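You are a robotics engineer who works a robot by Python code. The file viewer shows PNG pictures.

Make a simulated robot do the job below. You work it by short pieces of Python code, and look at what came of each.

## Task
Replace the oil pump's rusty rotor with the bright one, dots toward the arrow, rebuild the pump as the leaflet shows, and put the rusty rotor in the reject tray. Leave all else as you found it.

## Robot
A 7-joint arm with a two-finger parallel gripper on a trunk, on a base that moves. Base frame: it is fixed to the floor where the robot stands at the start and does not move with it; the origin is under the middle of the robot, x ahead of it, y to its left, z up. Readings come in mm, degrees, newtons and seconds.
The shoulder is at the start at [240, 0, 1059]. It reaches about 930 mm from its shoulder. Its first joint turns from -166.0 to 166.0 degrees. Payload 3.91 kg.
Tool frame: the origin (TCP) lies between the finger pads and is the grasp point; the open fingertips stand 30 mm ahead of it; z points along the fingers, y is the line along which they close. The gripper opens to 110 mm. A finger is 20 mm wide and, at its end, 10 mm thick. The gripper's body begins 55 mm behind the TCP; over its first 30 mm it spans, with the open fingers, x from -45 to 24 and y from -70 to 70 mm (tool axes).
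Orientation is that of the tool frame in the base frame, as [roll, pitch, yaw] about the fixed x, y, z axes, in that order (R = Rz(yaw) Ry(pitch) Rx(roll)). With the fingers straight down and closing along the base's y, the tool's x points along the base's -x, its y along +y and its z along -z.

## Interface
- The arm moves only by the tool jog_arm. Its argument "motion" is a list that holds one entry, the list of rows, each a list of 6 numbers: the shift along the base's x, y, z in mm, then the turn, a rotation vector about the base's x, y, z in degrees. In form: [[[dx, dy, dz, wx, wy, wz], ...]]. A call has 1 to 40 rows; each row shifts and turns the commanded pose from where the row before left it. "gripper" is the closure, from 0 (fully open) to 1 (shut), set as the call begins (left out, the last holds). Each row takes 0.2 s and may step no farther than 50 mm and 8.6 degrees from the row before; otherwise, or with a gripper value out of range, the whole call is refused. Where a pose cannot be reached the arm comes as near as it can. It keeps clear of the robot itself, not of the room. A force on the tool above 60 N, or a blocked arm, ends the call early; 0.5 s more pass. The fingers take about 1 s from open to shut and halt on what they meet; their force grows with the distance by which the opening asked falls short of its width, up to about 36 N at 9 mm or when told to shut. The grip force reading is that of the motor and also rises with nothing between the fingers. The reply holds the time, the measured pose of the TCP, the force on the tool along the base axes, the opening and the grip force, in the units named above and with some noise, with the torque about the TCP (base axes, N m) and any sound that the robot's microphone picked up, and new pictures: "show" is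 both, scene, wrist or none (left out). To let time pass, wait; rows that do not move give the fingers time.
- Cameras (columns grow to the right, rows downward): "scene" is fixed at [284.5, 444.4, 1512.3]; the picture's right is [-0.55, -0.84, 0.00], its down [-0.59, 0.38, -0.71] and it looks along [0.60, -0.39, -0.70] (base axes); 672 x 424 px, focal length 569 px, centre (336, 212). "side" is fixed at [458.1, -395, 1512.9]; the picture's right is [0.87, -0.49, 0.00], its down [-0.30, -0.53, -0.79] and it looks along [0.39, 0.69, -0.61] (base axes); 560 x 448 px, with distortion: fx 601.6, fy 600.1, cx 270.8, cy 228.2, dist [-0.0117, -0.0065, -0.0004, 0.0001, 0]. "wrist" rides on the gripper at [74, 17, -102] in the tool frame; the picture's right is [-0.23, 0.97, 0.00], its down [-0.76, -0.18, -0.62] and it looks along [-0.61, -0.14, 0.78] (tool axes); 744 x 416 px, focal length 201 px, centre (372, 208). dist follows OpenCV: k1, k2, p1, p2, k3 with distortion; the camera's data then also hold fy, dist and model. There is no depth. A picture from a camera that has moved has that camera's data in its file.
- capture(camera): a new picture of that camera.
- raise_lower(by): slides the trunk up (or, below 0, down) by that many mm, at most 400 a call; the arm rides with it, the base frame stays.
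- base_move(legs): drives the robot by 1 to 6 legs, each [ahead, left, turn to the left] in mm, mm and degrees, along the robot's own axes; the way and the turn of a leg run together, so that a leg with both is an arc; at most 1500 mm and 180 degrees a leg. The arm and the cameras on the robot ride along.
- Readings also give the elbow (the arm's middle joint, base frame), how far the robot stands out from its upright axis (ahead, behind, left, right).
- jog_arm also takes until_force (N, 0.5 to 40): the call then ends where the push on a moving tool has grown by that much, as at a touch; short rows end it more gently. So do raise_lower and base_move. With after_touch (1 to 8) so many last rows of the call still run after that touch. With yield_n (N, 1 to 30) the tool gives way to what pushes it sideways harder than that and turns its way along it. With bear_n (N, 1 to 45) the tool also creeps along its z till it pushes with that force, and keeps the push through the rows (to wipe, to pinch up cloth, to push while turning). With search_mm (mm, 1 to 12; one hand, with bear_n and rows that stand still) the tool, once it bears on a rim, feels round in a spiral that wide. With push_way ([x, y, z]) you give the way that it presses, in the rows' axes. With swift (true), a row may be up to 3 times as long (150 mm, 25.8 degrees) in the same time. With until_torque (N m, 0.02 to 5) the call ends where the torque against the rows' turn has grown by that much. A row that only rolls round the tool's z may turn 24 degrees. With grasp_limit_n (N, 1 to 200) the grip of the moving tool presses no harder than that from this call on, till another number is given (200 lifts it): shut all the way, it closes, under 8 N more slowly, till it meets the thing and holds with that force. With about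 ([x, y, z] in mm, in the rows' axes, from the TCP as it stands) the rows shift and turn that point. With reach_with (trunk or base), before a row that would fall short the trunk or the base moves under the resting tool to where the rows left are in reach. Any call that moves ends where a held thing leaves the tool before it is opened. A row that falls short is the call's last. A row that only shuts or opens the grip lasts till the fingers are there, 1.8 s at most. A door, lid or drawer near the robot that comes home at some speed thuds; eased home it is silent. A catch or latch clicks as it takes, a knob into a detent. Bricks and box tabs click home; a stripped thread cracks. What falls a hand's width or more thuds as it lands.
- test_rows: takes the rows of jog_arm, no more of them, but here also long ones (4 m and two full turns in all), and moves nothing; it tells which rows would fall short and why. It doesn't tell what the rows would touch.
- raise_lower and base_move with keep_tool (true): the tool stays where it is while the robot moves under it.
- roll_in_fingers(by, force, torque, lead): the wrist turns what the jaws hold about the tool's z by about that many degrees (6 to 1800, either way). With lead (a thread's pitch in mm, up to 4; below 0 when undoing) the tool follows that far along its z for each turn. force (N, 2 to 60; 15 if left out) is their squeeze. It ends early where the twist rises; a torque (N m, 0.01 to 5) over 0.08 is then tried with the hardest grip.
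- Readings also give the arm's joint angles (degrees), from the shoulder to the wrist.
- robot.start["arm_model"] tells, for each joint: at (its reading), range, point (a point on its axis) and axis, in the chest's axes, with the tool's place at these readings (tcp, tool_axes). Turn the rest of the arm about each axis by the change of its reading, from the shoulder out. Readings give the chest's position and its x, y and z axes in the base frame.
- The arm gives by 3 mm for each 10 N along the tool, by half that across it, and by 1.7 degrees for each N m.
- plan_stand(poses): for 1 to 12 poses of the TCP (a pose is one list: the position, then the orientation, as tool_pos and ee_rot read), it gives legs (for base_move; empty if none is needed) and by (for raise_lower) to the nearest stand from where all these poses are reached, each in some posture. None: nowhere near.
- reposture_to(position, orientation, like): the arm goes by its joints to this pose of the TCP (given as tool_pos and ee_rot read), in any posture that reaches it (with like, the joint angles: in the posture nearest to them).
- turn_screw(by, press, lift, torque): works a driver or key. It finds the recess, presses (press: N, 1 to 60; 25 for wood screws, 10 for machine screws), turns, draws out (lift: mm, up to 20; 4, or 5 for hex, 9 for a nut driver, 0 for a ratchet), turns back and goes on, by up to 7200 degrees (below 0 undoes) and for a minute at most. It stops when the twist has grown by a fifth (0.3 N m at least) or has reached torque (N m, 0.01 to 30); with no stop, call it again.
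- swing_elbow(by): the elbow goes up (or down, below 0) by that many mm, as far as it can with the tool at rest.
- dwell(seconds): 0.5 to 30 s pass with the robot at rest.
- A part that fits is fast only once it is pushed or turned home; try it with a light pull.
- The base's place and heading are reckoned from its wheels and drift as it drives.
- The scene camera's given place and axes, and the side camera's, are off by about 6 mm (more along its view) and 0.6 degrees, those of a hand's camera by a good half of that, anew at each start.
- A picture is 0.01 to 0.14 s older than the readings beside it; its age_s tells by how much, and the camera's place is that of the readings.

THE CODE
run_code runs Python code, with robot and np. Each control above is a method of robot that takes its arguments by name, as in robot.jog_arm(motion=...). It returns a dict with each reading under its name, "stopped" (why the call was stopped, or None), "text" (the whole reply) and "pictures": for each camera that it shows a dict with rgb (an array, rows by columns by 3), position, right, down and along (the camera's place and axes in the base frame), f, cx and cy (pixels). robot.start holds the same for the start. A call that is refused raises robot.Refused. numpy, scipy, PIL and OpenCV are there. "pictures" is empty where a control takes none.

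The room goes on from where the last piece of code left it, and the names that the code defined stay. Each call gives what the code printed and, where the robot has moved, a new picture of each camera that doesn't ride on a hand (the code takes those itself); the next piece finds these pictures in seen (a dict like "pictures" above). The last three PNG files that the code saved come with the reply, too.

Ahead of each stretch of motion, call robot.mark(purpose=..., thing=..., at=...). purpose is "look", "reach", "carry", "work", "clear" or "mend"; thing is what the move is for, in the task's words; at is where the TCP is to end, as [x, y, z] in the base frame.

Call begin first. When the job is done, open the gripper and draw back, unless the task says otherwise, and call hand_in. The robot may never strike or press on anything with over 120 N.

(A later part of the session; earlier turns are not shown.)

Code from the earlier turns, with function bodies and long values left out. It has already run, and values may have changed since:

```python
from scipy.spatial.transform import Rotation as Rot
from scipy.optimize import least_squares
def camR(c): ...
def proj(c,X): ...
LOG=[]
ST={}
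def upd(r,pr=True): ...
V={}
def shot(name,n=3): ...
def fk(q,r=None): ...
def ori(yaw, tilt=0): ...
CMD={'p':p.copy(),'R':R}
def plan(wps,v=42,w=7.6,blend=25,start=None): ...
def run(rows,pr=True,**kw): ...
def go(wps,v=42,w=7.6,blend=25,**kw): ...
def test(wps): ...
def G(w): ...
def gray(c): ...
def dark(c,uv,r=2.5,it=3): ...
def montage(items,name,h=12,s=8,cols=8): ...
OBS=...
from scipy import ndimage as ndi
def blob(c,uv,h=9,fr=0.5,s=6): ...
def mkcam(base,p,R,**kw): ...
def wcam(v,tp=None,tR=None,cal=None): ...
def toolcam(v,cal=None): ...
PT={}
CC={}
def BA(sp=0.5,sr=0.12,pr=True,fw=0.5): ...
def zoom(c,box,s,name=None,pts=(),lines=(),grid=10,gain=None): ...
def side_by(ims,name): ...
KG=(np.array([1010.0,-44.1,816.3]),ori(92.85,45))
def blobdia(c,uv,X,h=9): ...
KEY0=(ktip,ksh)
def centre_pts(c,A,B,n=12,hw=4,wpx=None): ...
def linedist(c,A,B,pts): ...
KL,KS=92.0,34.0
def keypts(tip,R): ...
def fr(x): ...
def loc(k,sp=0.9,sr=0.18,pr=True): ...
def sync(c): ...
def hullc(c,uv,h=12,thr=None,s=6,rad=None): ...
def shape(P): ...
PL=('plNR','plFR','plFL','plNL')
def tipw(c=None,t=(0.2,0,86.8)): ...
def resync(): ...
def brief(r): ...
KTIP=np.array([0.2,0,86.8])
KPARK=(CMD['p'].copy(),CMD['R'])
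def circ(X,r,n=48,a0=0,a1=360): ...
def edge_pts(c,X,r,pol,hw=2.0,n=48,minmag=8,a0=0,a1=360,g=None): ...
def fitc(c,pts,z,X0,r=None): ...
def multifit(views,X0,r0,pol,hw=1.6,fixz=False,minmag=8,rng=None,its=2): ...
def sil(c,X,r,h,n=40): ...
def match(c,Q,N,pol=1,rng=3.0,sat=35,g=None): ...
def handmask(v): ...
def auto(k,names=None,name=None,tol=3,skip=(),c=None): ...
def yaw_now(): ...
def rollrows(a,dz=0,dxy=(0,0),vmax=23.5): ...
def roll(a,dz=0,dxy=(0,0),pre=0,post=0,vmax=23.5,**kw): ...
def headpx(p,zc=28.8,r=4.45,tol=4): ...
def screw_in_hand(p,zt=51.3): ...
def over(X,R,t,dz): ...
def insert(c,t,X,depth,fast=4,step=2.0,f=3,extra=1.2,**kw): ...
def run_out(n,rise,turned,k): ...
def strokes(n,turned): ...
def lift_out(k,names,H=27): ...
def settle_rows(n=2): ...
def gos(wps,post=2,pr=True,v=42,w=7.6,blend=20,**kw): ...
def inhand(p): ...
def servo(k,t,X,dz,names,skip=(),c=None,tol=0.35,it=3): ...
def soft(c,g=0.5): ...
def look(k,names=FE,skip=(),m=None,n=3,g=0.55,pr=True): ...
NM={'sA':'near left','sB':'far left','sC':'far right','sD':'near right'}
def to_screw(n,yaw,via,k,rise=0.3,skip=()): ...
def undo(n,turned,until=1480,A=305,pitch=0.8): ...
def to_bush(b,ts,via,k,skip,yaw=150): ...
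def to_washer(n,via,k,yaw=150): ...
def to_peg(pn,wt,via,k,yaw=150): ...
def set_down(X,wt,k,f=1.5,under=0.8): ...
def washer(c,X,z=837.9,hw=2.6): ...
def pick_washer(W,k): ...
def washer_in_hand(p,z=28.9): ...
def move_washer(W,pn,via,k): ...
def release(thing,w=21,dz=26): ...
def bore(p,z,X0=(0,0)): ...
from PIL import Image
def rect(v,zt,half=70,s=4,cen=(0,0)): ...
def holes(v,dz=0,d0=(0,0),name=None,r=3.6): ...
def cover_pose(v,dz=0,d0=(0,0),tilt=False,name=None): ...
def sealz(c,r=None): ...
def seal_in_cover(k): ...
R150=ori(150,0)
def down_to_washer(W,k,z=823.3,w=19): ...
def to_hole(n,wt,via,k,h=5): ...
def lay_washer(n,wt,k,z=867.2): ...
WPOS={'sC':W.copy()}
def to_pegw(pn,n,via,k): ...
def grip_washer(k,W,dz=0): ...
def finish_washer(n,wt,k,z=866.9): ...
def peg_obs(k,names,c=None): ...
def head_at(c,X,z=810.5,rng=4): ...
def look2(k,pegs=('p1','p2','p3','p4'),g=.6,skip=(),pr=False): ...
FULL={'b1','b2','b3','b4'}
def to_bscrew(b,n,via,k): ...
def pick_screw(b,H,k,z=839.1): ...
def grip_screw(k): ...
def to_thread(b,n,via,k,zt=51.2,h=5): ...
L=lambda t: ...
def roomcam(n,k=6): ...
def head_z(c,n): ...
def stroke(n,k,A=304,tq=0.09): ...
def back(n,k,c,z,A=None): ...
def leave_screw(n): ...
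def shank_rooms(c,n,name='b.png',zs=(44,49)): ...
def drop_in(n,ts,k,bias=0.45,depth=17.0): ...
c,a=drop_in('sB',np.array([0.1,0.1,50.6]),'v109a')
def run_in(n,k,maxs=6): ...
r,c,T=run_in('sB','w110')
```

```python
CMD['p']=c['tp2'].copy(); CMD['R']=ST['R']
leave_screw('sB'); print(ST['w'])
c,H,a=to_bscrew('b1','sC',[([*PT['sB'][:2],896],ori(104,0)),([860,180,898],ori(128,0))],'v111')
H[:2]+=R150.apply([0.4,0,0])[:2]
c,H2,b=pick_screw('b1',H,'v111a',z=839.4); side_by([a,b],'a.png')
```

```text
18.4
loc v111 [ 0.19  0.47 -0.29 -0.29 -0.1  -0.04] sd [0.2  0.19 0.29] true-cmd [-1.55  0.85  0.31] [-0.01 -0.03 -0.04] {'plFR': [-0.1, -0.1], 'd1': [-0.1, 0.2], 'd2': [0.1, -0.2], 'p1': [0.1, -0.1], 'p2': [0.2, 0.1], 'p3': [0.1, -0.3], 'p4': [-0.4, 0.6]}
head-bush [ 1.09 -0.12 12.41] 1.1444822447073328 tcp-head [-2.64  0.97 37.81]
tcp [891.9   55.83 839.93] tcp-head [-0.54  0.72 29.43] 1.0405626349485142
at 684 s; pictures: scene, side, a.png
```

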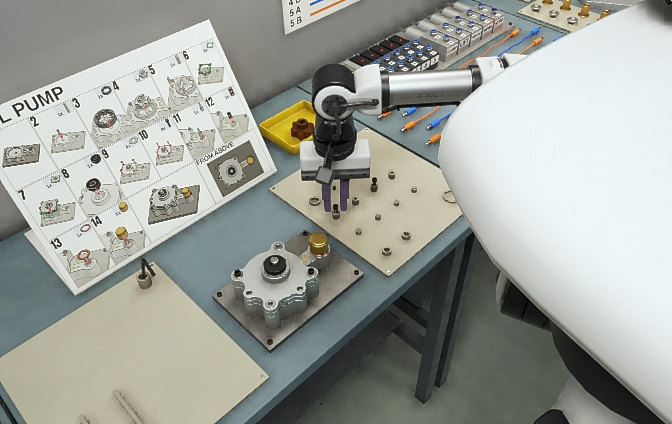

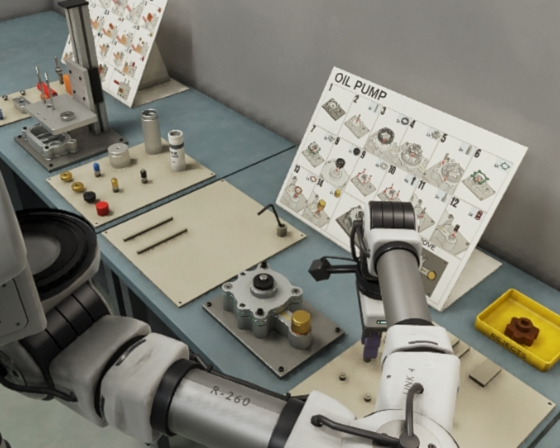

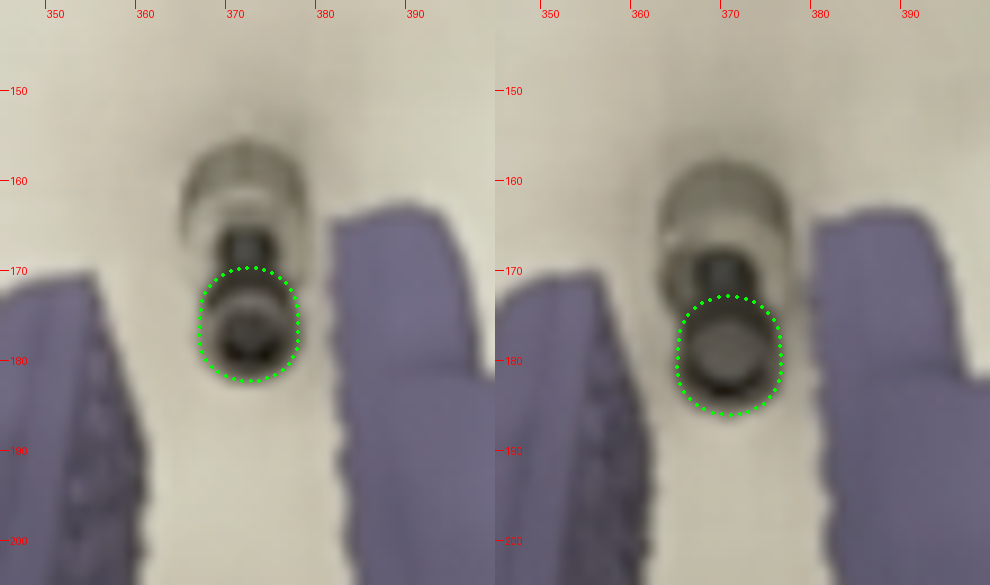

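```python
if grip_screw('v111b'):
    c,ts,W,a=to_thread('b1','sC',[([882,85,905],ori(172,0))],'v112',zt=51.2,h=8); shank_rooms(c,'sC',zs=(46,50))
```

```text
685.4 [892.7, 55.2, 839.2] [179.8, -0.2, 150.0] F [-0.1, -0.03, 0.01] T [-0.03, 0.0, 0.02] w 8.4 None []
head px (array([-0.6 ,  0.45]), np.float64(0.9233258992588205)) ztop 25.896715592489482
688.5 [844.9, 193.7, 897.5] [179.8, -0.1, -127.8] F [0.6, -0.1, 0.4] T [-0.01, 0.03, -0.03] w 8.3 None []
loc v112 [-0.38 -0.13  0.   -0.06 -0.01  0.07] sd [0.35 0.34 0.25] true-cmd [-0.44 -0.16  0.4 ] [-0.02  0.21  0.27] {'plFR': [0.1, 0.1], 'plNL': [-0.0, -0.0], 'b1': [0.0, -0.2], 'b2': [-0.1, 0.1]}
tip in hand [ 1.53 -0.35 51.2 ] 0.973772658908316 tip-hole [-1.65 -1.56  8.4 ] washer-hole [-0.21  0.38 -2.57] 0.8627098467358261 J7 -151.4
S px off [0.22 0.59 0.67 0.75 0.78 0.67] px per mm tool x,y [ 0.63 -0.16]
D px off [0.38 0.39 0.41 0.42 0.39 0.33] px per mm tool x,y [-0.05 -0.62]
at 688 s; pictures: scene, side, b.png
```

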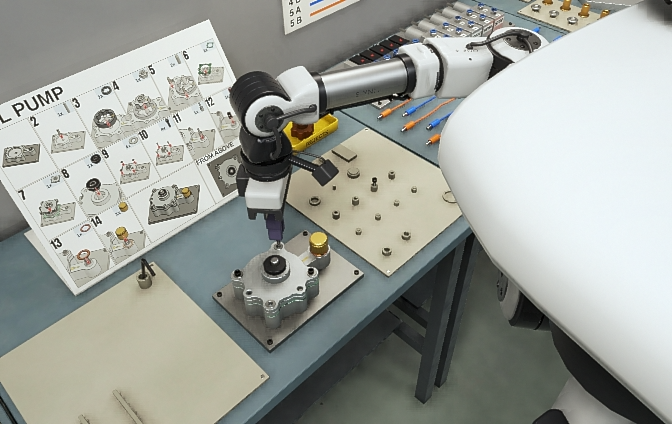

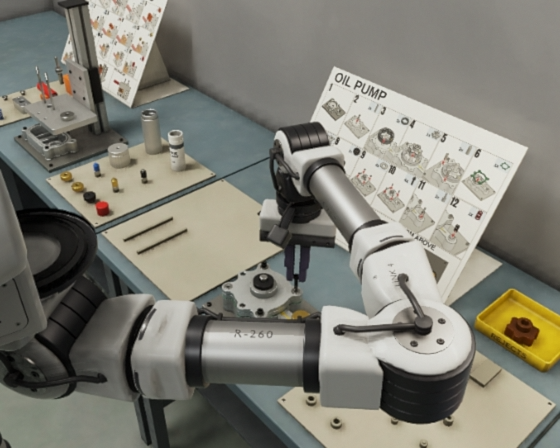

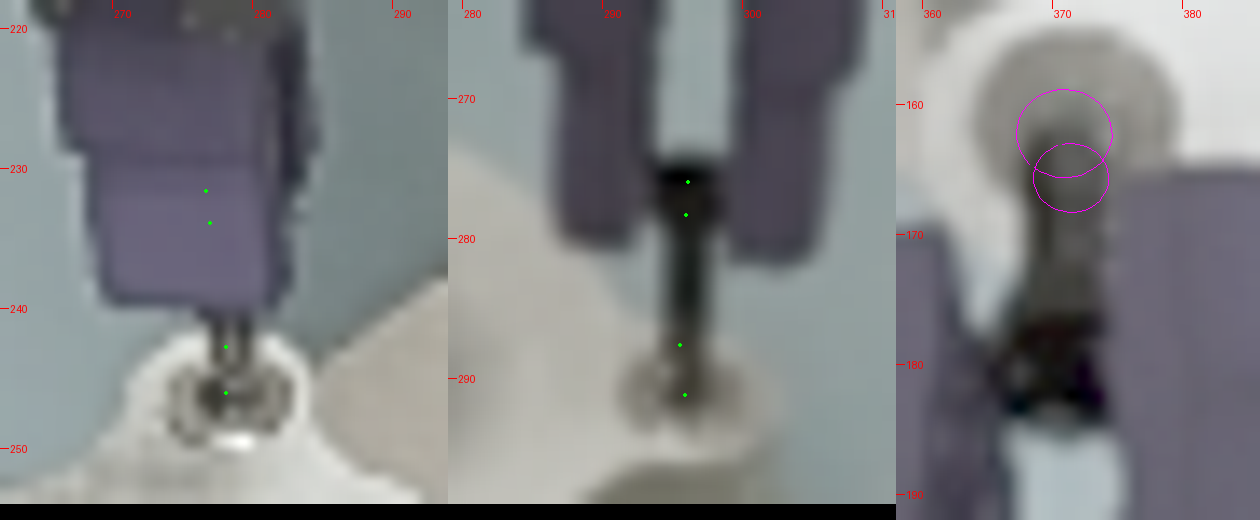

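```python
c,a=drop_in('sC',np.array([0.8,-0.25,51.4]),'v112a'); a.save('a.png')
```

```text
d [ 0.74  0.9  -8.06]
691.8 [845.6, 194.3, 872.5] [179.8, -0.2, -127.9] F [-0.6, 0.1, 0.9] T [0.01, 0.01, -0.03] w 8.3 stopped in row 14: the force on the tool changed by as much as was asked; the commanded pose now lies on the row's line, as far along as the tool got []
tcp [845.83 194.66 872.66] tcp-hole [0.51 0.97] head z 845.2000000000016 26.550583691369457
at 692 s; pictures: scene, side, a.png
```

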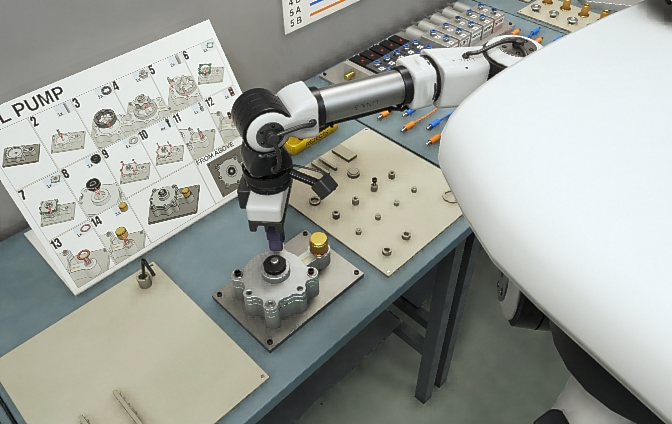

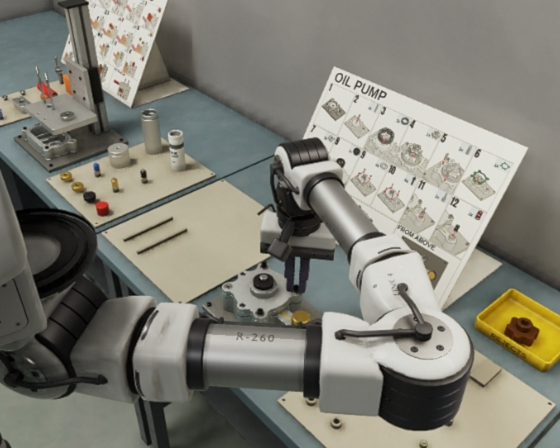

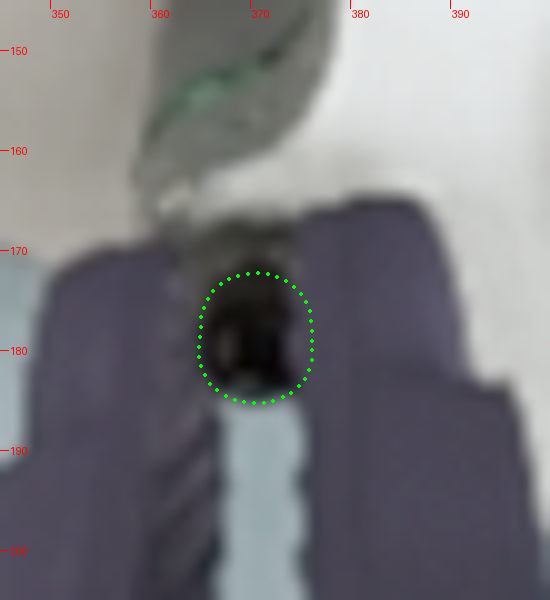

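```python
r,c,T=run_in('sC','w113')
zoom(c,(345,145,400,205),10,'a.png',gain=.7)
```

```text
695.4 [844.5, 194.5, 871.1] [179.9, 0.2, -71.2] F [-1.7, -1.8, 2.9] T [-0.06, 0.06, -0.01] w 8.3 None []
   tcp [845.02 194.48 871.45] head z 844.1 90
699.1 [845.4, 195.5, 872.1] [-179.9, 0.2, -128.5] F [0.0, 0.2, 0.3] T [0.0, 0.0, 0.04] w 15.4 None []
   tcp [845.6  195.64 871.89] off [0.28 1.95] head z 844.8 67 J7 -150.4
702.9 [845.8, 195.2, 870.6] [179.8, 0.3, -71.7] F [-2.9, -0.9, 0.2] T [0.02, 0.07, -0.02] w 8.3 None []
   tcp [845.   195.18 870.82] head z 843.3 94 J7 151.3
   turned 605
706.7 [846.2, 194.2, 871.1] [-180.0, 0.1, -128.8] F [0.2, 0.4, 0.4] T [0.01, 0.01, 0.02] w 15.7 None []
   tcp [846.38 194.27 871.17] off [1.05 0.58] head z 844.9 58 J7 -150.4
710.7 [845.4, 194.5, 868.9] [179.7, -0.1, -71.8] F [-3.7, -0.9, 2.7] T [-0.03, 0.04, 0.03] w 8.4 None []
   tcp [845.28 194.93 869.75] head z 842.1 76 J7 150.7
   turned 906
714.9 [845.5, 196.2, 870.5] [-180.0, -0.3, -129.4] F [-0.5, 0.4, -0.2] T [0.0, -0.02, 0.01] w 15.6 None []
   tcp [845.86 195.13 870.58] off [0.54 1.44] head z 845.0 48 J7 -149.8
719.1 [844.7, 194.7, 869.8] [179.7, -0.1, -72.3] F [-3.2, -1.7, 1.1] T [-0.01, 0.1, 0.0] w 8.7 None []
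   tcp [845.16 194.8  869.65] head z 841.7 85 J7 151.0
   turned 1207
722.7 [845.8, 194.4, 868.9] [179.9, 0.1, -129.4] F [0.5, -0.6, -0.2] T [0.0, -0.01, 0.0] w 15.5 None []
   tcp [846.19 194.39 869.65] off [0.87 0.71] head z 845.2 43 J7 -150.0
726.6 [844.9, 193.2, 869.2] [179.8, 0.5, 18.7] F [1.1, -0.7, -0.3] T [-0.05, 0.0, 0.0] w 8.9 stopped in row 12: the torque grew by the amount asked; the commanded pose is now the measured one []
   tcp [845.31 194.86 869.03] head z 841.3 82 J7 61.0
   turned 1418
at 727 s; pictures: scene, side, a.png
```

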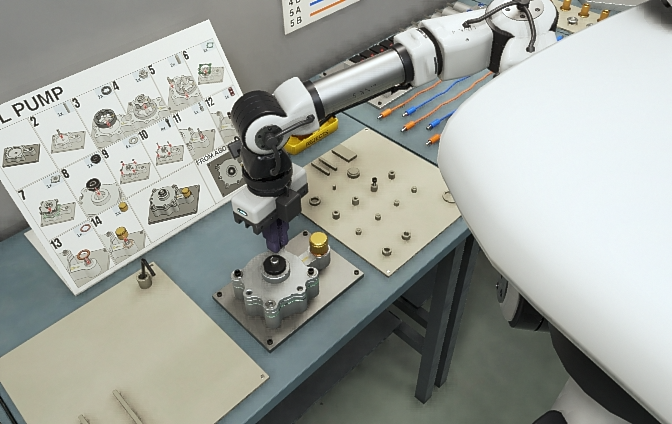

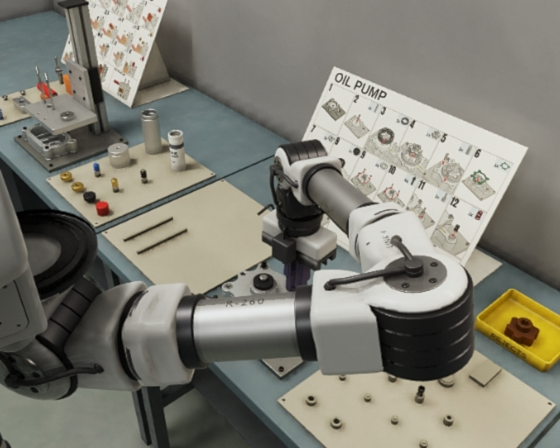

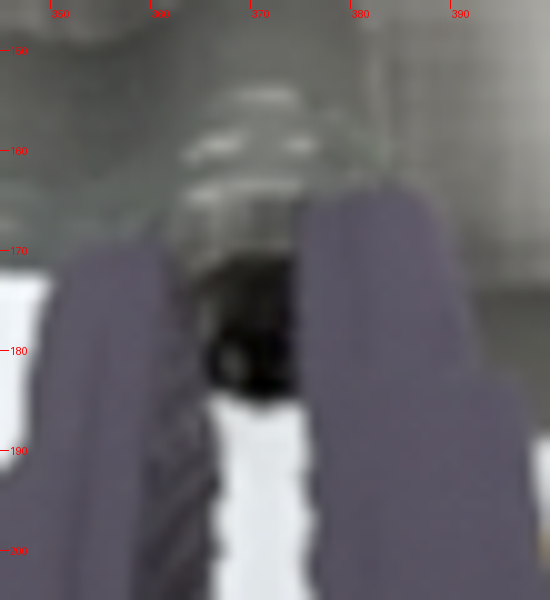

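```python
CMD['p']=c['tp2'].copy(); CMD['R']=ST['R']
leave_screw('sC'); print(ST['w'])
c,H,a=to_bscrew('b3','sA',[([*PT['sC'][:2],893],ori(23,0)),([895,10,892],ori(135,0))],'v114')
H[:2]+=R150.apply([0.3,0,0])[:2]
c,H2,b=pick_screw('b3',H,'v114a',z=839.3); side_by([a,b],'a.png')
```

```text
17.6
loc v114 [ 0.13 -0.04  0.79 -0.12  0.01 -0.15] sd [0.19 0.19 0.27] true-cmd [ 1.47 -2.19 -1.11] [-0.03 -0.04  0.55] {'b1': [-0.2, -0.1], 'b2': [-0.1, 0.2], 'p2': [0.5, -0.3], 'p3': [0.1, 0.4], 'p4': [-0.3, -0.1]}
head-bush [ 0.02 -0.45 12.43] 1.1065590952975506 tcp-head [ 1.46 -1.74 36.39]
tcp [911.53 -42.24 839.88] tcp-head [ 0.01  0.74 29.38] 1.0922792914298411
at 733 s; pictures: scene, side, a.png
```

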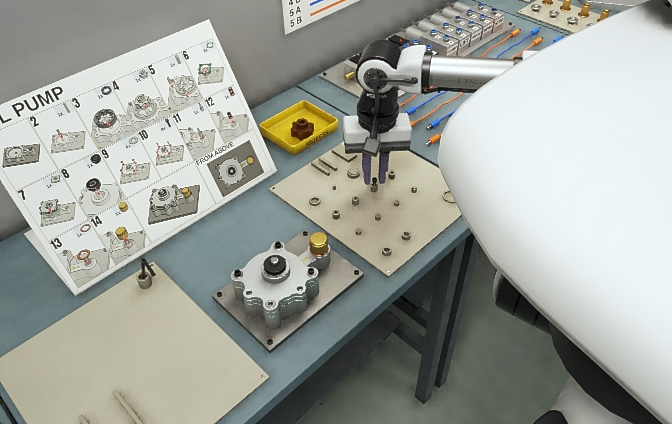

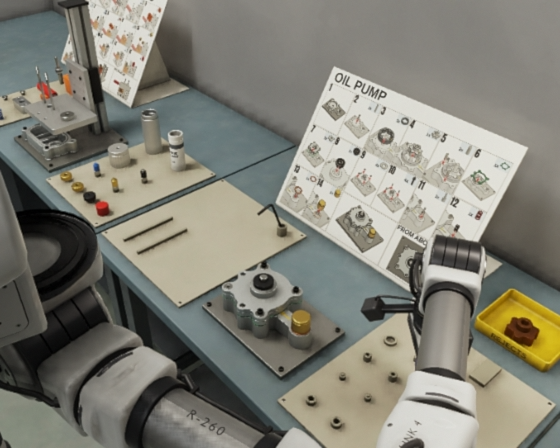

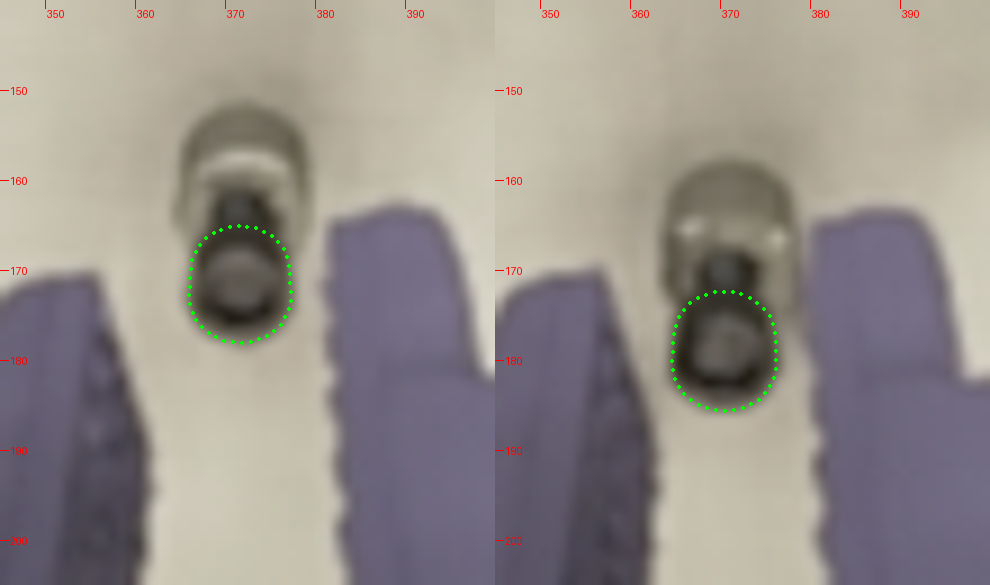

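```python
if grip_screw('v114b'):
    c,ts,W,a=to_thread('b3','sA',[([880,15,905],ori(168,0)),([775,190,922],ori(232,0))],'v115',zt=51.4,h=8); shank_rooms(c,'sA',zs=(46,50))
```

```text
733.8 [911.2, -43.0, 840.4] [179.9, 0.1, 150.7] F [0.05, 0.09, -0.03] T [-0.02, -0.02, -0.01] w 8.3 None []
head px (array([-1.15, -0.1 ]), np.float64(0.9692792695969085)) ztop 26.259453231852216
737.5 [755.5, 256.1, 897.4] [-180.0, -0.2, -108.9] F [0.3, -0.3, 0.2] T [-0.01, 0.02, 0.01] w 8.3 None []
loc v115 [-0.41  0.55 -0.45 -0.    0.02  0.06] sd [0.36 0.39 0.45] true-cmd [ 0.64 -0.21 -0.35] [-0.19  0.08  0.16] {'plFR': [0.2, 0.1], 'plNL': [-0.0, -0.1], 'b1': [-0.0, -0.1]}
tip in hand [ 0.24 -0.21 51.4 ] 1.1532220582760684 tip-hole [ 0.4  -0.62  7.65] washer-hole [-0.9  -0.26 -2.59] 0.8919113043748136 J7 -150.7
S px off [ 2.17 -3.25 -0.67 -0.67 -0.55 -0.41] px per mm tool x,y [0.71 0.03]
D px off [0.54 0.38 0.19 0.2  0.22 0.25] px per mm tool x,y [ 0.06 -0.62]
at 737 s; pictures: scene, side, b.png
```

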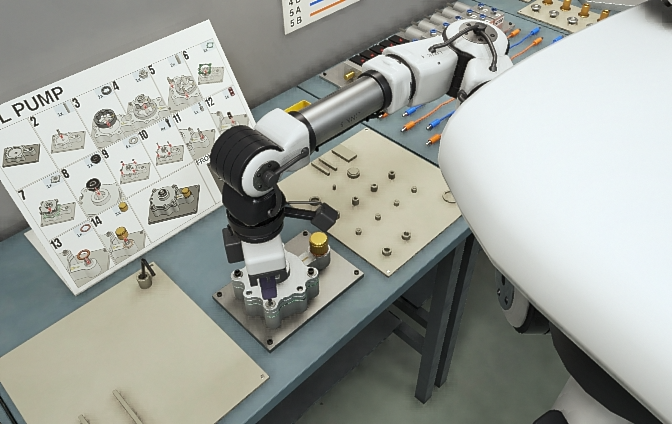

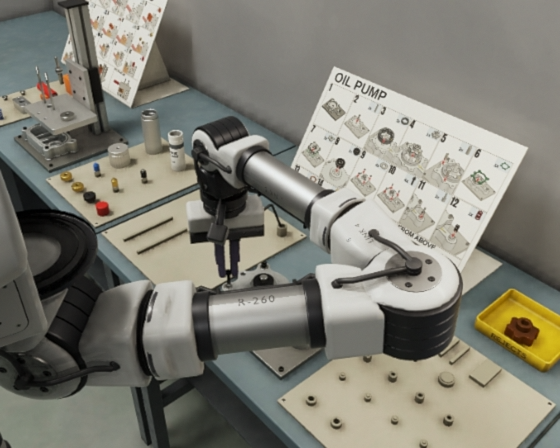

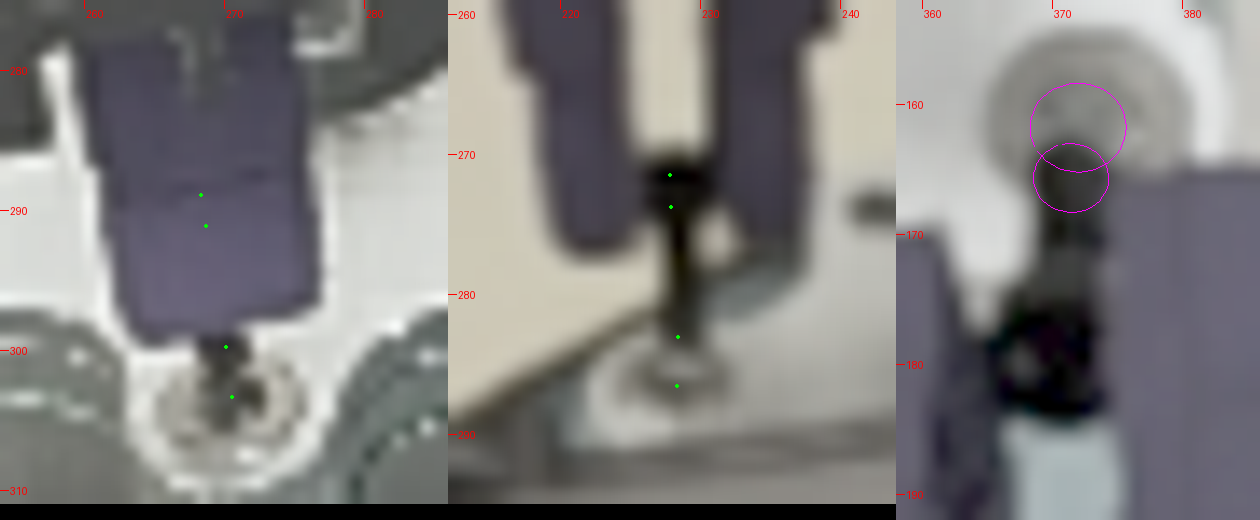

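```python
c,a=drop_in('sA',np.array([0.0,-0.2,51.5]),'v115a'); a.save('a.png')
if 871<c['tp2'][2]<874.2:
    r,c,T=run_in('sA','w116')
    zoom(c,(345,145,400,205),10,'b.png',gain=.7)
```

```text
d [-0.53  0.31 -7.67]
740.8 [754.1, 256.0, 871.5] [-180.0, -0.2, -108.9] F [0.7, -0.2, 0.4] T [0.05, 0.0, 0.02] w 8.2 stopped in row 14: the force on the tool changed by as much as was asked; the commanded pose now lies on the row's line, as far along as the tool got []
tcp [754.92 256.93 872.83] tcp-hole [0.18 0.13] head z 844.6000000000015 26.404902913752903
744.5 [755.5, 257.1, 871.2] [-179.7, -0.2, -51.6] F [4.0, 0.4, 3.9] T [0.03, -0.12, 0.01] w 8.2 None []
   tcp [755.5 257.1 871.2] head z 842.8 35
748.8 [754.3, 258.0, 871.7] [180.0, -0.2, -110.2] F [-0.4, 0.3, -0.6] T [0.0, -0.03, -0.02] w 15.4 None []
   tcp [753.9  257.42 871.54] off [-0.84  0.62] head z 844.2 79 J7 -149.2
752.8 [754.5, 256.7, 870.9] [-179.7, -0.3, -52.0] F [4.3, 2.1, 0.0] T [0.02, -0.07, 0.0] w 8.5 None []
   tcp [754.5 256.7 870.9] head z 841.3 38 J7 151.3
   turned 603
757.1 [753.1, 256.4, 870.1] [180.0, -0.1, -108.8] F [-0.3, 0.7, 0.4] T [-0.01, 0.01, 0.01] w 14.5 None []
   tcp [753.83 257.51 870.29] off [-0.9  0.7] head z 843.1 79 J7 -150.4
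761.1 [754.3, 257.5, 869.9] [-179.9, -0.1, -52.3] F [2.4, -2.0, 0.3] T [-0.04, -0.04, -0.01] w 8.7 None []
   tcp [754.3 257.5 869.9] head z 843.1 50 J7 151.6
   turned 905
765.2 [753.4, 256.8, 870.0] [-179.8, -0.1, -108.8] F [0.9, -0.5, 0.3] T [-0.02, 0.02, 0.0] w 14.6 None []
   tcp [753.67 256.93 870.06] off [-1.07  0.12] head z 842.0 92 J7 -150.2
769.0 [755.7, 257.4, 869.3] [-179.8, 0.0, -51.8] F [3.7, 2.0, 0.7] T [0.04, -0.05, -0.02] w 8.2 None []
   tcp [755.7 257.4 869.3] head z 842.6 68 J7 151.3
   turned 1206
773.3 [754.2, 256.1, 869.6] [-180.0, -0.1, -108.7] F [0.1, -0.9, 0.0] T [0.01, 0.0, 0.03] w 15.5 None []
   tcp [753.56 257.01 869.75] off [-1.18  0.2 ] head z 841.5 100 J7 -150.3
777.1 [754.8, 256.9, 869.5] [179.9, -0.1, 42.9] F [-0.3, -1.2, -0.1] T [-0.06, 0.02, -0.01] w 8.7 stopped in row 11: the torque grew by the amount asked; the commanded pose is now the measured one []
   tcp [754.32 256.29 869.24] head z 840.7 49 J7 57.4
   turned 1414
at 777 s; pictures: scene, side, a.png, b.png
```

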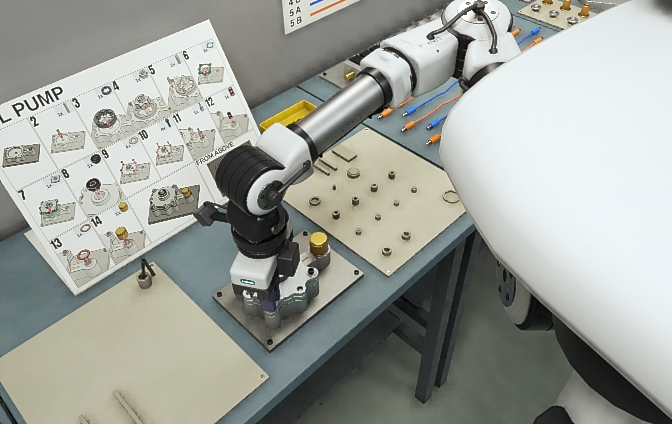

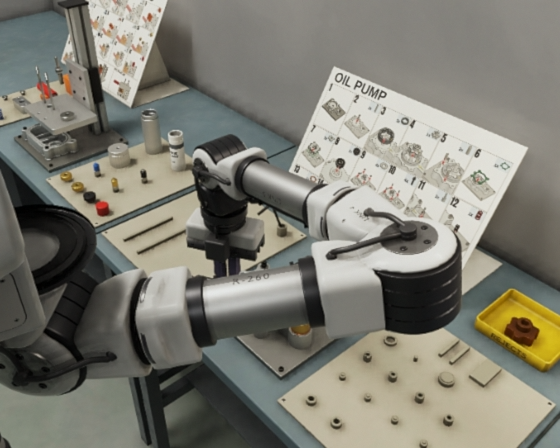

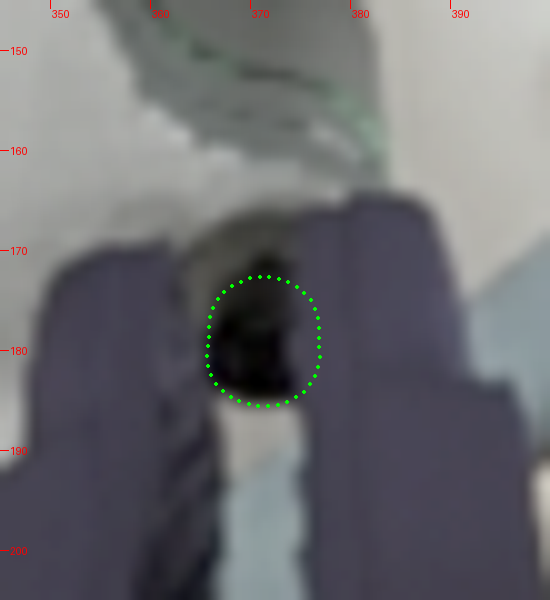

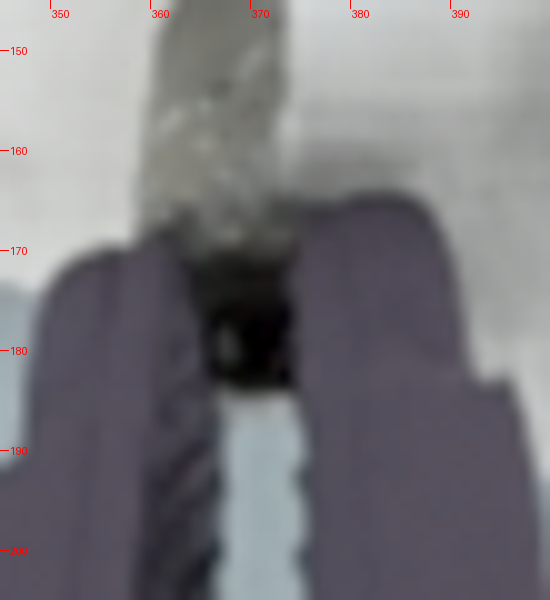

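```python
CMD['p']=c['tp2'].copy(); CMD['R']=ST['R']
print(KPARK,KTIP,KL,KS,KG,KEY0)
for i,l in enumerate(LOG[:42]):
    if 'gripper_width' in l: print(i,l['time_s'],l['tool_pos'],l['ee_rot'],l['gripper_width'],l['contact_force'],l['joint angles'][6],(l['stopped'] or '')[:20],l.get('turned',''),l.get('strokes',''))
for i,l in enumerate(LOG):
    if 'turned' in l: print(i,l['text'].replace('\n',' | ')[-420:])
```

```text
(array([909.9, 384.5, 870.8]), Rotation.from_matrix(array([[-0.93, -0.18,  0.32],
                            [-0.17,  0.98,  0.06],
                            [-0.32,  0.  , -0.95]]))) [ 0.2  0.  86.8] 92.0 34.0 (array([1010. ,  -44.1,  816.3]), Rotation.from_matrix(array([[-0.04,  1.  , -0.04],
                            [ 0.71,  0.05,  0.71],
                            [ 0.71,  0.  , -0.71]]))) (array([1006.52,   31.08,  795.62]), array([1044.74,  -59.02,  796.3 ]))
0 2.0 [827.6, -144.5, 1016.1] [-179.9, 0.0, 179.8] 110.0 [0.0, 1.3, -0.2] -149.0   
1 2.5 [827.7, -144.4, 1016.5] [-179.9, 0.0, 179.8] 110.0 [0.2, -0.4, 0.1] -149.0   
2 3.0 [827.7, -144.4, 1016.5] [-179.9, 0.0, 179.8] 110.0 [-0.4, -0.9, -0.1] -149.0   
3 3.5 [827.7, -144.4, 1016.5] [-179.9, 0.0, 179.8] 110.0 [0.4, -0.2, 0.5] -149.0   
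4 4.0 [827.7, -144.4, 1016.5] [-179.9, 0.0, 179.8] 110.0 [-0.3, 0.3, -1.2] -149.0   
5 5.9 [930.4, -83.7, 898.0] [-180.0, -14.8, 140.1] 60.1 [-0.8, 0.0, 0.3] -112.1   
6 8.5 [1000.8, -60.8, 863.5] [-179.7, -45.0, 95.0] 30.0 [-0.6, -1.0, -0.6] -85.9   
7 11.1 [1009.9, -44.8, 815.1] [179.6, -44.9, 92.9] 20.0 [-0.3, 1.4, 0.4] -86.2   
8 11.8 [1009.9, -44.7, 815.1] [179.6, -44.9, 92.9] 4.8 [0.4, 0.3, -0.6] -86.2   
9 12.8 [1009.0, -46.0, 851.7] [179.6, -44.9, 93.0] 4.8 [-0.1, -0.4, -0.6] -83.7   
10 16.0 [910.8, -75.8, 886.0] [-179.9, 45.0, 120.5] 4.8 [-0.5, -0.3, -0.6] -51.1   
11 18.5 [911.5, -75.5, 862.2] [-179.9, 45.0, 120.4] 4.8 [0.3, -0.1, 1.8] -49.2   
12 19.9 [911.2, -75.3, 859.9] [-179.9, 45.0, 120.4] 25.9 [0.1, -0.2, 0.3] -49.1   
13 23.6 [924.4, -91.0, 925.2] [179.8, 0.2, 29.9] 25.9 [-1.3, -0.3, 0.0] 4.6   
14 24.8 [923.1, -90.5, 873.3] [-179.6, 1.5, 29.9] 17.9 [0.6, -1.1, 1.2] 4.9   
15 25.6 [923.1, -90.5, 873.2] [-179.6, 1.5, 29.9] 4.5 [0.5, -0.1, 0.4] 4.9   
16 28.2 [845.8, 193.9, 949.3] [-179.9, 0.2, 29.8] 4.5 [0.3, -1.1, 0.3] 48.8   
17 29.1 [845.4, 193.2, 935.2] [-179.9, 0.1, 29.9] 4.5 [0.4, -0.6, -0.5] 49.0   
18 78.2 [845.0, 193.3, 933.5] [179.8, -0.3, 12.8] 4.5 [0.5, 0.2, -0.2] 66.1  -358.0 
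19 79.5 [830.0, 271.9, 935.2] [-179.9, 0.3, 19.7] 4.5 [0.9, 0.5, -1.0] 67.7   
20 81.2 [829.8, 271.8, 931.2] [-179.8, 0.2, 19.7] 4.5 [0.4, 0.5, 0.6] 68.0 stopped in row 6: th  
21 82.7 [828.5, 270.8, 930.6] [-179.8, -0.3, 21.2] 4.5 [-0.3, -0.2, -0.3] 66.6 stopped in row 6: th  
22 83.6 [828.4, 270.9, 930.1] [-179.9, -0.3, 25.4] 4.5 [-1.1, -0.5, 6.7] 62.8   
23 84.6 [827.5, 272.2, 930.2] [-180.0, -0.5, 29.3] 4.5 [0.1, -0.1, 7.3] 59.0   
24 85.6 [828.0, 271.9, 930.2] [-179.6, -0.3, 33.3] 4.5 [0.0, 0.0, 7.4] 54.8   
25 86.8 [827.5, 271.9, 930.1] [-179.9, -0.6, 45.1] 4.5 [-0.4, 0.6, 7.3] 43.4   
26 88.0 [828.0, 272.2, 930.0] [-179.8, -0.3, 57.2] 4.5 [0.4, -1.0, 6.6] 31.3   
27 89.3 [827.8, 272.2, 929.9] [180.0, -0.3, 69.4] 4.5 [-0.7, -0.6, 5.8] 19.4   
28 90.5 [827.9, 272.3, 929.8] [-180.0, -0.1, 81.5] 4.5 [-0.3, -0.4, 6.2] 7.6   
29 91.7 [829.8, 271.7, 929.4] [-179.7, -0.4, 93.5] 4.5 [-0.9, 0.1, 8.8] -4.6   
30 93.6 [829.6, 272.5, 928.1] [-179.7, 0.4, 50.0] 4.5 [-0.4, -0.1, -3.9] 37.9   
31 111.3 [829.1, 272.5, 928.3] [179.5, -0.5, 61.2] 4.5 [0.1, 0.0, 2.0] 27.8  -4.0 
32 112.2 [829.5, 272.6, 928.3] [179.8, -0.2, 64.0] 4.5 [0.1, -0.1, 4.7] 24.7   
33 113.1 [829.4, 272.5, 928.3] [179.6, -0.4, 67.1] 4.5 [-0.2, -0.3, 2.4] 21.8   
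34 113.9 [829.2, 272.4, 928.3] [179.7, -0.4, 71.0] 4.5 [0.1, -0.8, 2.6] 18.0   
35 114.8 [829.4, 272.6, 928.4] [179.6, -0.1, 77.4] 4.5 [0.2, 0.2, 4.0] 11.7   
36 115.7 [829.2, 272.4, 928.4] [179.5, -0.4, 87.0] 4.5 [1.1, 0.2, 5.8] 2.3   
37 116.5 [829.3, 272.5, 928.4] [179.6, -0.1, 101.8] 4.5 [0.3, 0.0, 3.7] -12.5   
38 117.3 [829.5, 272.0, 928.4] [179.6, -0.3, 122.2] 4.5 [0.1, 0.4, 2.1] -32.8   
39 118.1 [827.6, 272.4, 937.4] [179.6, -0.3, 122.3] 4.5 [-0.2, 0.4, 0.2] -32.8   
40 120.6 [757.0, 256.5, 935.0] [-179.5, 0.2, 50.1] 4.5 [0.0, -0.3, -0.2] 46.8   
41 137.0 [754.3, 256.1, 928.3] [179.9, -0.5, 75.2] 4.5 [-0.3, -0.6, 4.4] 23.1  -5.0 
18 -0.01, -0.01] | gripper_width: 4.5 | grip_force: 35.7 | joint angles: [44.3, 104.4, -84.6, 123.1, -75.3, 86.6, 66.1] | elbow: [741.2, -154.4, 1152.1] | trunk travel left (down, up): [-573.0, 110.0] | robot x, y, heading: [226.5, 66.6, -0.0] | stands out: [717.0, 340.0, 340.0, 340.0] | chest position: [367.5, 64.7, 1059.5] | chest axes: [[1.0, -0.0027, 0.0], [0.0027, 1.0, -0.0001], [0.0, 0.0001, 1.0]] | turned: -358.0
31 .01, 0.04, 0.02] | gripper_width: 4.5 | grip_force: 36.1 | joint angles: [31.2, 103.0, -85.4, 120.1, -77.1, 87.3, 27.8] | elbow: [784.9, -86.4, 1139.1] | trunk travel left (down, up): [-573.0, 110.0] | robot x, y, heading: [226.5, 66.6, -0.0] | stands out: [674.0, 340.0, 340.0, 340.0] | chest position: [367.4, 64.7, 1059.5] | chest axes: [[1.0, -0.0027, 0.0001], [0.0027, 1.0, 0.0], [-0.0001, 0.0, 1.0]] | turned: -4.0
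41 , -0.03] | gripper_width: 4.5 | grip_force: 35.7 | joint angles: [34.9, 105.0, -82.8, 133.1, -74.5, 84.6, 23.1] | elbow: [772.8, -104.9, 1155.2] | trunk travel left (down, up): [-573.0, 110.0] | robot x, y, heading: [226.5, 66.6, -0.0] | stands out: [614.0, 340.0, 340.0, 340.0] | chest position: [367.3, 64.6, 1059.6] | chest axes: [[1.0, -0.0027, 0.0003], [0.0027, 1.0, 0.0001], [-0.0003, -0.0001, 1.0]] | turned: -5.0
55 0.01, -0.01, -0.01] | gripper_width: 4.5 | grip_force: 36.5 | joint angles: [48.6, 93.8, -77.0, 135.9, -77.0, 95.4, -110.2] | elbow: [730.0, -183.3, 1087.1] | trunk travel left (down, up): [-571.0, 111.0] | robot x, y, heading: [226.5, 66.6, -0.0] | stands out: [598.0, 340.0, 340.0, 340.0] | chest position: [367.6, 65.4, 1056.1] | chest axes: [[1.0, -0.0027, 0.0], [0.0027, 1.0, 0.0], [0.0, 0.0, 1.0]] | turned: -118.0
at 777 s; pictures: none, as the robot has not moved
```

```python
tip0=KPARK[0]+KPARK[1].apply(KTIP); R0=KPARK[1]
CC['Sn']=roomcam('S'); CC['Dn']=roomcam('D')
cands=[]
for k,c in CC.items():
    if not (k in('Sn','Dn') or (k[0] in 'vw' and 'tp2' in c)): continue
    if k[0]=='v' and int(k[1:].rstrip('abc'))<24: continue
    P=np.array(keypts(tip0,R0)); q=(P-c['position'])@camR(c).T
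    if q[:,2].min()<20: continue
    uv=proj(c,P); H,W_=c['rgb'].shape[:2]
    if uv[1:,0].min()<6 or uv[1:,0].max()>W_-6 or uv[1:,1].min()<6 or uv[1:,1].max()>H-6: continue
    if k[0] in 'vw':
        M=handmask(V[k]); 
        if uv[0,0]<0 or uv[0,0]>=W_ or uv[0,1]<0 or uv[0,1]>=H or M[uv[:,1].astype(int),uv[:,0].astype(int)].any(): continue
        if len(OBS.get(k,{}))<2: continue
    cands.append((k,round(np.linalg.norm(uv[1]-uv[0])),round(np.linalg.norm(uv[2]-uv[1])),c['position'].round(0) if hasattr(c['position'],'round') else c['position']))
for x in cands: print(x)
```

```text
('v56', 75, 55, array([771., 328., 977.]))
('v58', 88, 43, array([698., 312., 979.]))
('v62', 97, 51, array([744., 276., 999.]))
('v63', 107, 54, array([743., 277., 990.]))
('v65', 124, 57, array([744., 277., 978.]))
('v66', 125, 58, array([744., 278., 978.]))
('v67', 66, 43, array([ 744.,  278., 1033.]))
('v87', 78, 46, array([ 744.,  276., 1019.]))
('v88', 102, 53, array([744., 278., 993.]))
('v89', 125, 58, array([744., 278., 978.]))
('v90', 122, 57, array([742., 279., 978.]))
('v94', 77, 56, array([773., 328., 976.]))
('v94a', 79, 57, array([773., 327., 974.]))
('v96', 87, 42, array([696., 314., 977.]))
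('v96a', 91, 43, array([696., 313., 974.]))
('Sn', 26, 22, array([ 290.,  440., 1504.]))
('Dn', 33, 18, array([ 457., -403., 1511.]))
at 777 s; pictures: none, as the robot has not moved
```

```python
views=['v56','v58','v62','v66','v67','v87','v88','v94','v96','Sn','Dn']
def kmodel(x): return keypts(tip0+x[:3],Rot.from_rotvec(x[3:],degrees=True)*R0)
x=np.zeros(6)
for it in range(3):
    t,b,e=kmodel(x); O={}
    for k in views:
        c=CC[k]; hw=3 if k in('Sn','Dn') else (9 if it==0 else 7)
        O[k]=(centre_pts(c,t+(b-t)*.32,t+(b-t)*.8,n=10,hw=hw),centre_pts(c,b+(e-b)*.4,b+(e-b)*.85,n=6,hw=hw+(0 if k in('Sn','Dn') else 2)))
    def f(y):
        t,b,e=kmodel(y); r=[]
        for k in views:
            if len(O[k][0]): r.append(linedist(CC[k],t,b,O[k][0]))
            if len(O[k][1]): r.append(linedist(CC[k],b,e,O[k][1]))
        return np.r_[np.concatenate(r),y[:3]*.1]
    s=least_squares(f,x,loss='cauchy',f_scale=.5); x=s.x; print(x,np.median(np.abs(s.fun)))
t,b,e=kmodel(x); KR=Rot.from_rotvec(x[3:],degrees=True)*R0; print(t,b,e,KR.as_euler('xyz',degrees=True),KR.apply([0,0,1]))
ims=[]
for k in ('v56','v66','v67','v96','Sn','Dn'):
    c=CC[k]; uv=proj(c,[t,b,e]); m=uv.mean(0); h=int(np.ptp(uv,axis=0).max()*.65)+4
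    im=zoom(c,(int(m[0])-h,int(m[1])-h,int(m[0])+h,int(m[1])+h),max(2,int(200/h)),gain=.7,lines=[uv],pts=np.r_[O[k][0].reshape(-1,2),O[k][1].reshape(-1,2)],grid=0); ims.append(im.resize((420,420)))
M=Image.new('RGB',(1260,840))
for i,im in enumerate(ims): M.paste(im,((i%3)*420,(i//3)*420))
M.save('a.png')
KT=(t.copy(),KR)
```

```text
[ 1.24  3.11 -0.34  3.84 -2.02 -2.69] 0.25809995866876323
[ 0.98  2.74 -1.2   3.03 -1.42 -2.16] 0.15125975234276207
[ 1.    2.89 -1.1   3.23 -1.45 -2.25] 0.17246828101717554
[938.25 392.26 787.47] [906.59 383.38 873.4 ] [875.01 379.63 861.37] [ 176.84   20.71 -173.22] [ 0.34  0.1  -0.93]
at 777 s; pictures: a.png
```

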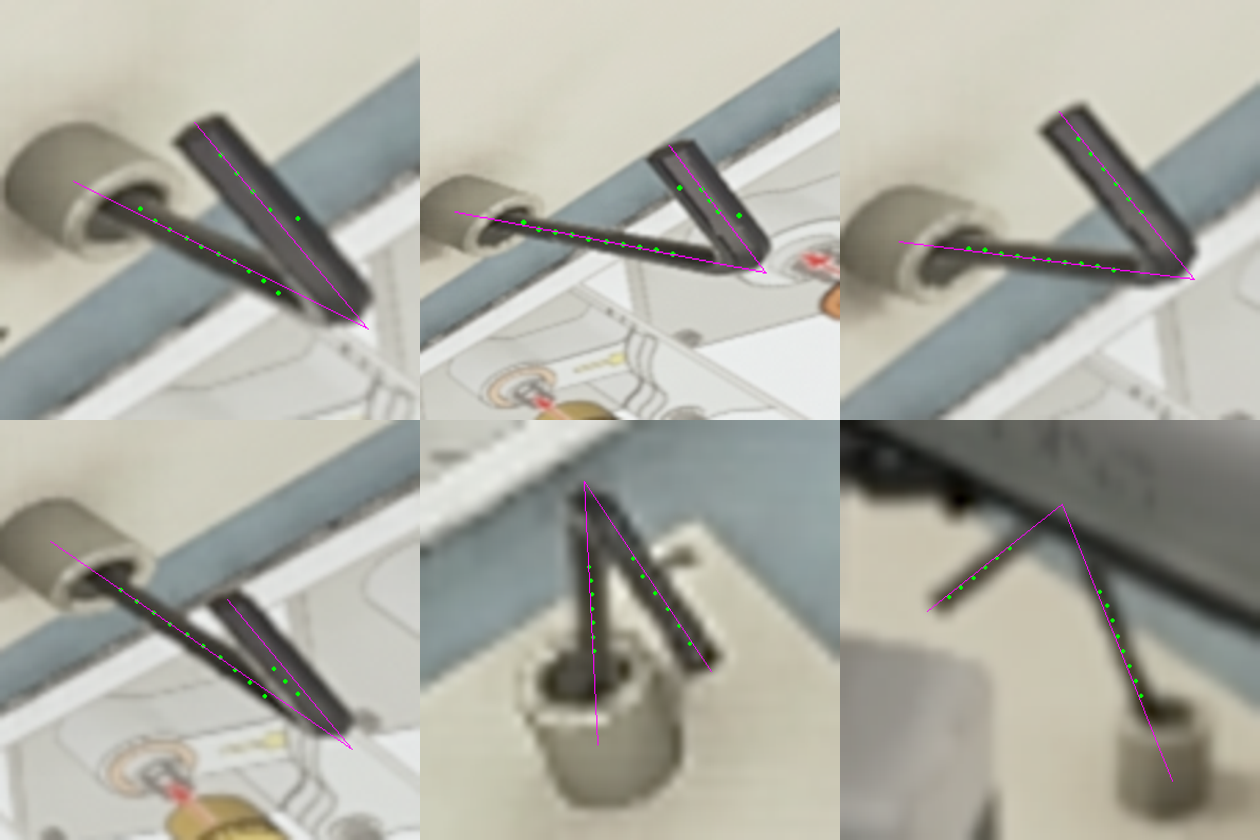

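```python
KGP=KT[0]-KT[1].apply(KTIP); print(KGP)
leave_screw('sA')
robot.mark(purpose='reach',thing='hex key',at=KGP.tolist())
zk=KT[1].apply([0,0,1])
wps=[([*PT['sA'][:2],900],ori(47,0)),([800,310,935],ori(105,-6)),(KGP-66*zk,Rot.from_euler('z',-8,degrees=True)*KT[1]),(KGP-44*zk,KT[1])]
r=go(wps,blend=22,pr=False); brief(r)
p=shot('v117'); auto('v117',names=PL+('d1','d2')); c=loc('v117')
t,b,e=keypts(*KT)
zoom(c,(300,90,450,230),6,'a.png',gain=.7,lines=[proj(c,[t,b,e])])
```

```text
[908.57 383.9  868.61]
782.5 [894.1, 380.1, 908.8] [177.3, 20.7, -173.0] F [-0.7, 0.2, -0.8] T [0.0, 0.0, 0.01] w 17.5 None []
loc v117 [-0.71  0.16 -0.1  -0.04  0.04  0.04] sd [0.41 0.33 0.69] true-cmd [-0.04  0.61 -1.  ] [-0.47 -0.    0.1 ] {'plFR': [0.0, 0.1], 'plFL': [0.0, -0.1]}
at 782 s; pictures: scene, side, a.png
```

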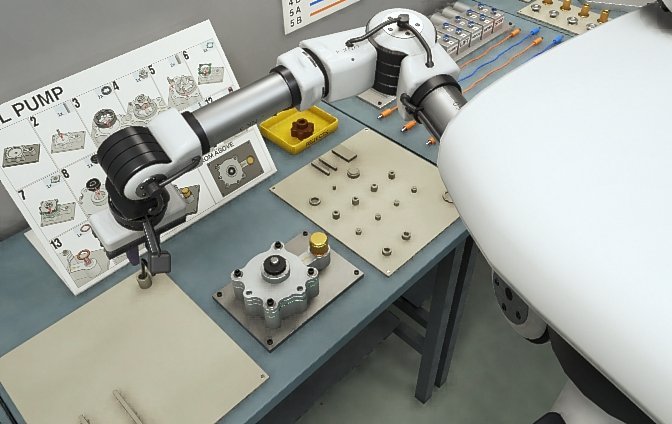

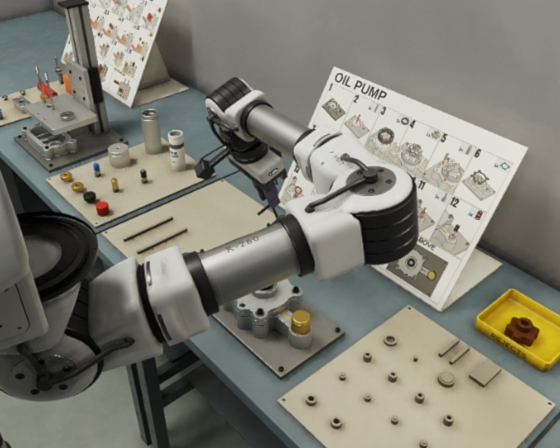

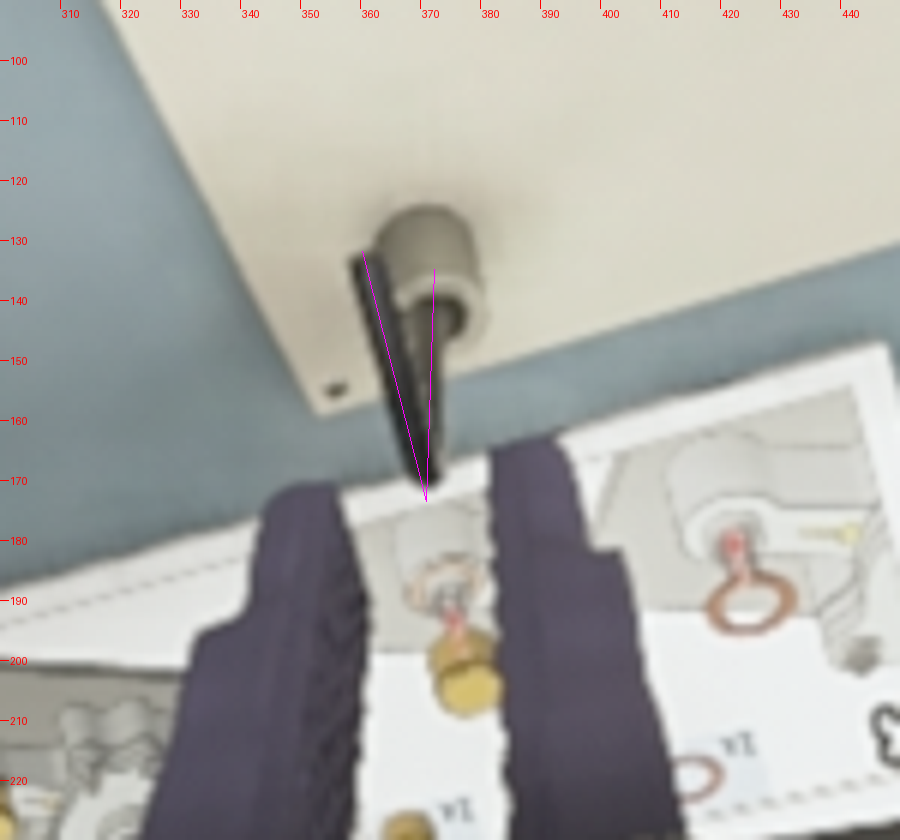

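```python
soft(c,.6)
r=go([(KGP,KT[1])],v=20,pr=False); brief(r)
p=shot('v118'); auto('v118',names=PL+('d1','d2')); c=loc('v118')
print('tip in tool',c['tR2'].inv().apply(KT[0]-c['tp2']),'bend',c['tR2'].inv().apply(keypts(*KT)[1]-c['tp2']))
tc=toolcam(p); a=zoom(c,(335,120,405,230),7,gain=.6,lines=[proj(tc,keypts(np.array(KTIP),Rot.identity()))])
ks=[k for k in V if k[0]=='v' and abs(V[k]['w']-4.5)<.3]; print(ks)
b=zoom(V[ks[1]],(335,120,405,230),7,gain=.6,lines=[proj(tc,keypts(np.array(KTIP),Rot.identity()))])
side_by([a,b],'a.png')
```

```text
783.7 [907.8, 383.4, 869.5] [177.3, 20.6, -173.3] F [0.5, 1.3, 0.2] T [0.01, 0.0, 0.01] w 17.5 None []
loc v118 [-0.37 -0.29 -0.5   0.11  0.02  0.02] sd [0.32 0.31 0.7 ] true-cmd [-1.13 -0.79  0.39] [-0.34  0.07 -0.22] {'plFR': [0.0, -0.0], 'plFL': [-0.0, 0.0]}
tip in tool [-0.97  1.2  87.62] bend [-0.79  0.58 -4.37]
['v5', 'v6', 'v7', 'v8', 'v12', 'v13', 'v14', 'v15', 'v16', 'v17', 'v18', 'v19', 'v20', 'v21', 'v22']
at 784 s; pictures: scene, side, a.png
```

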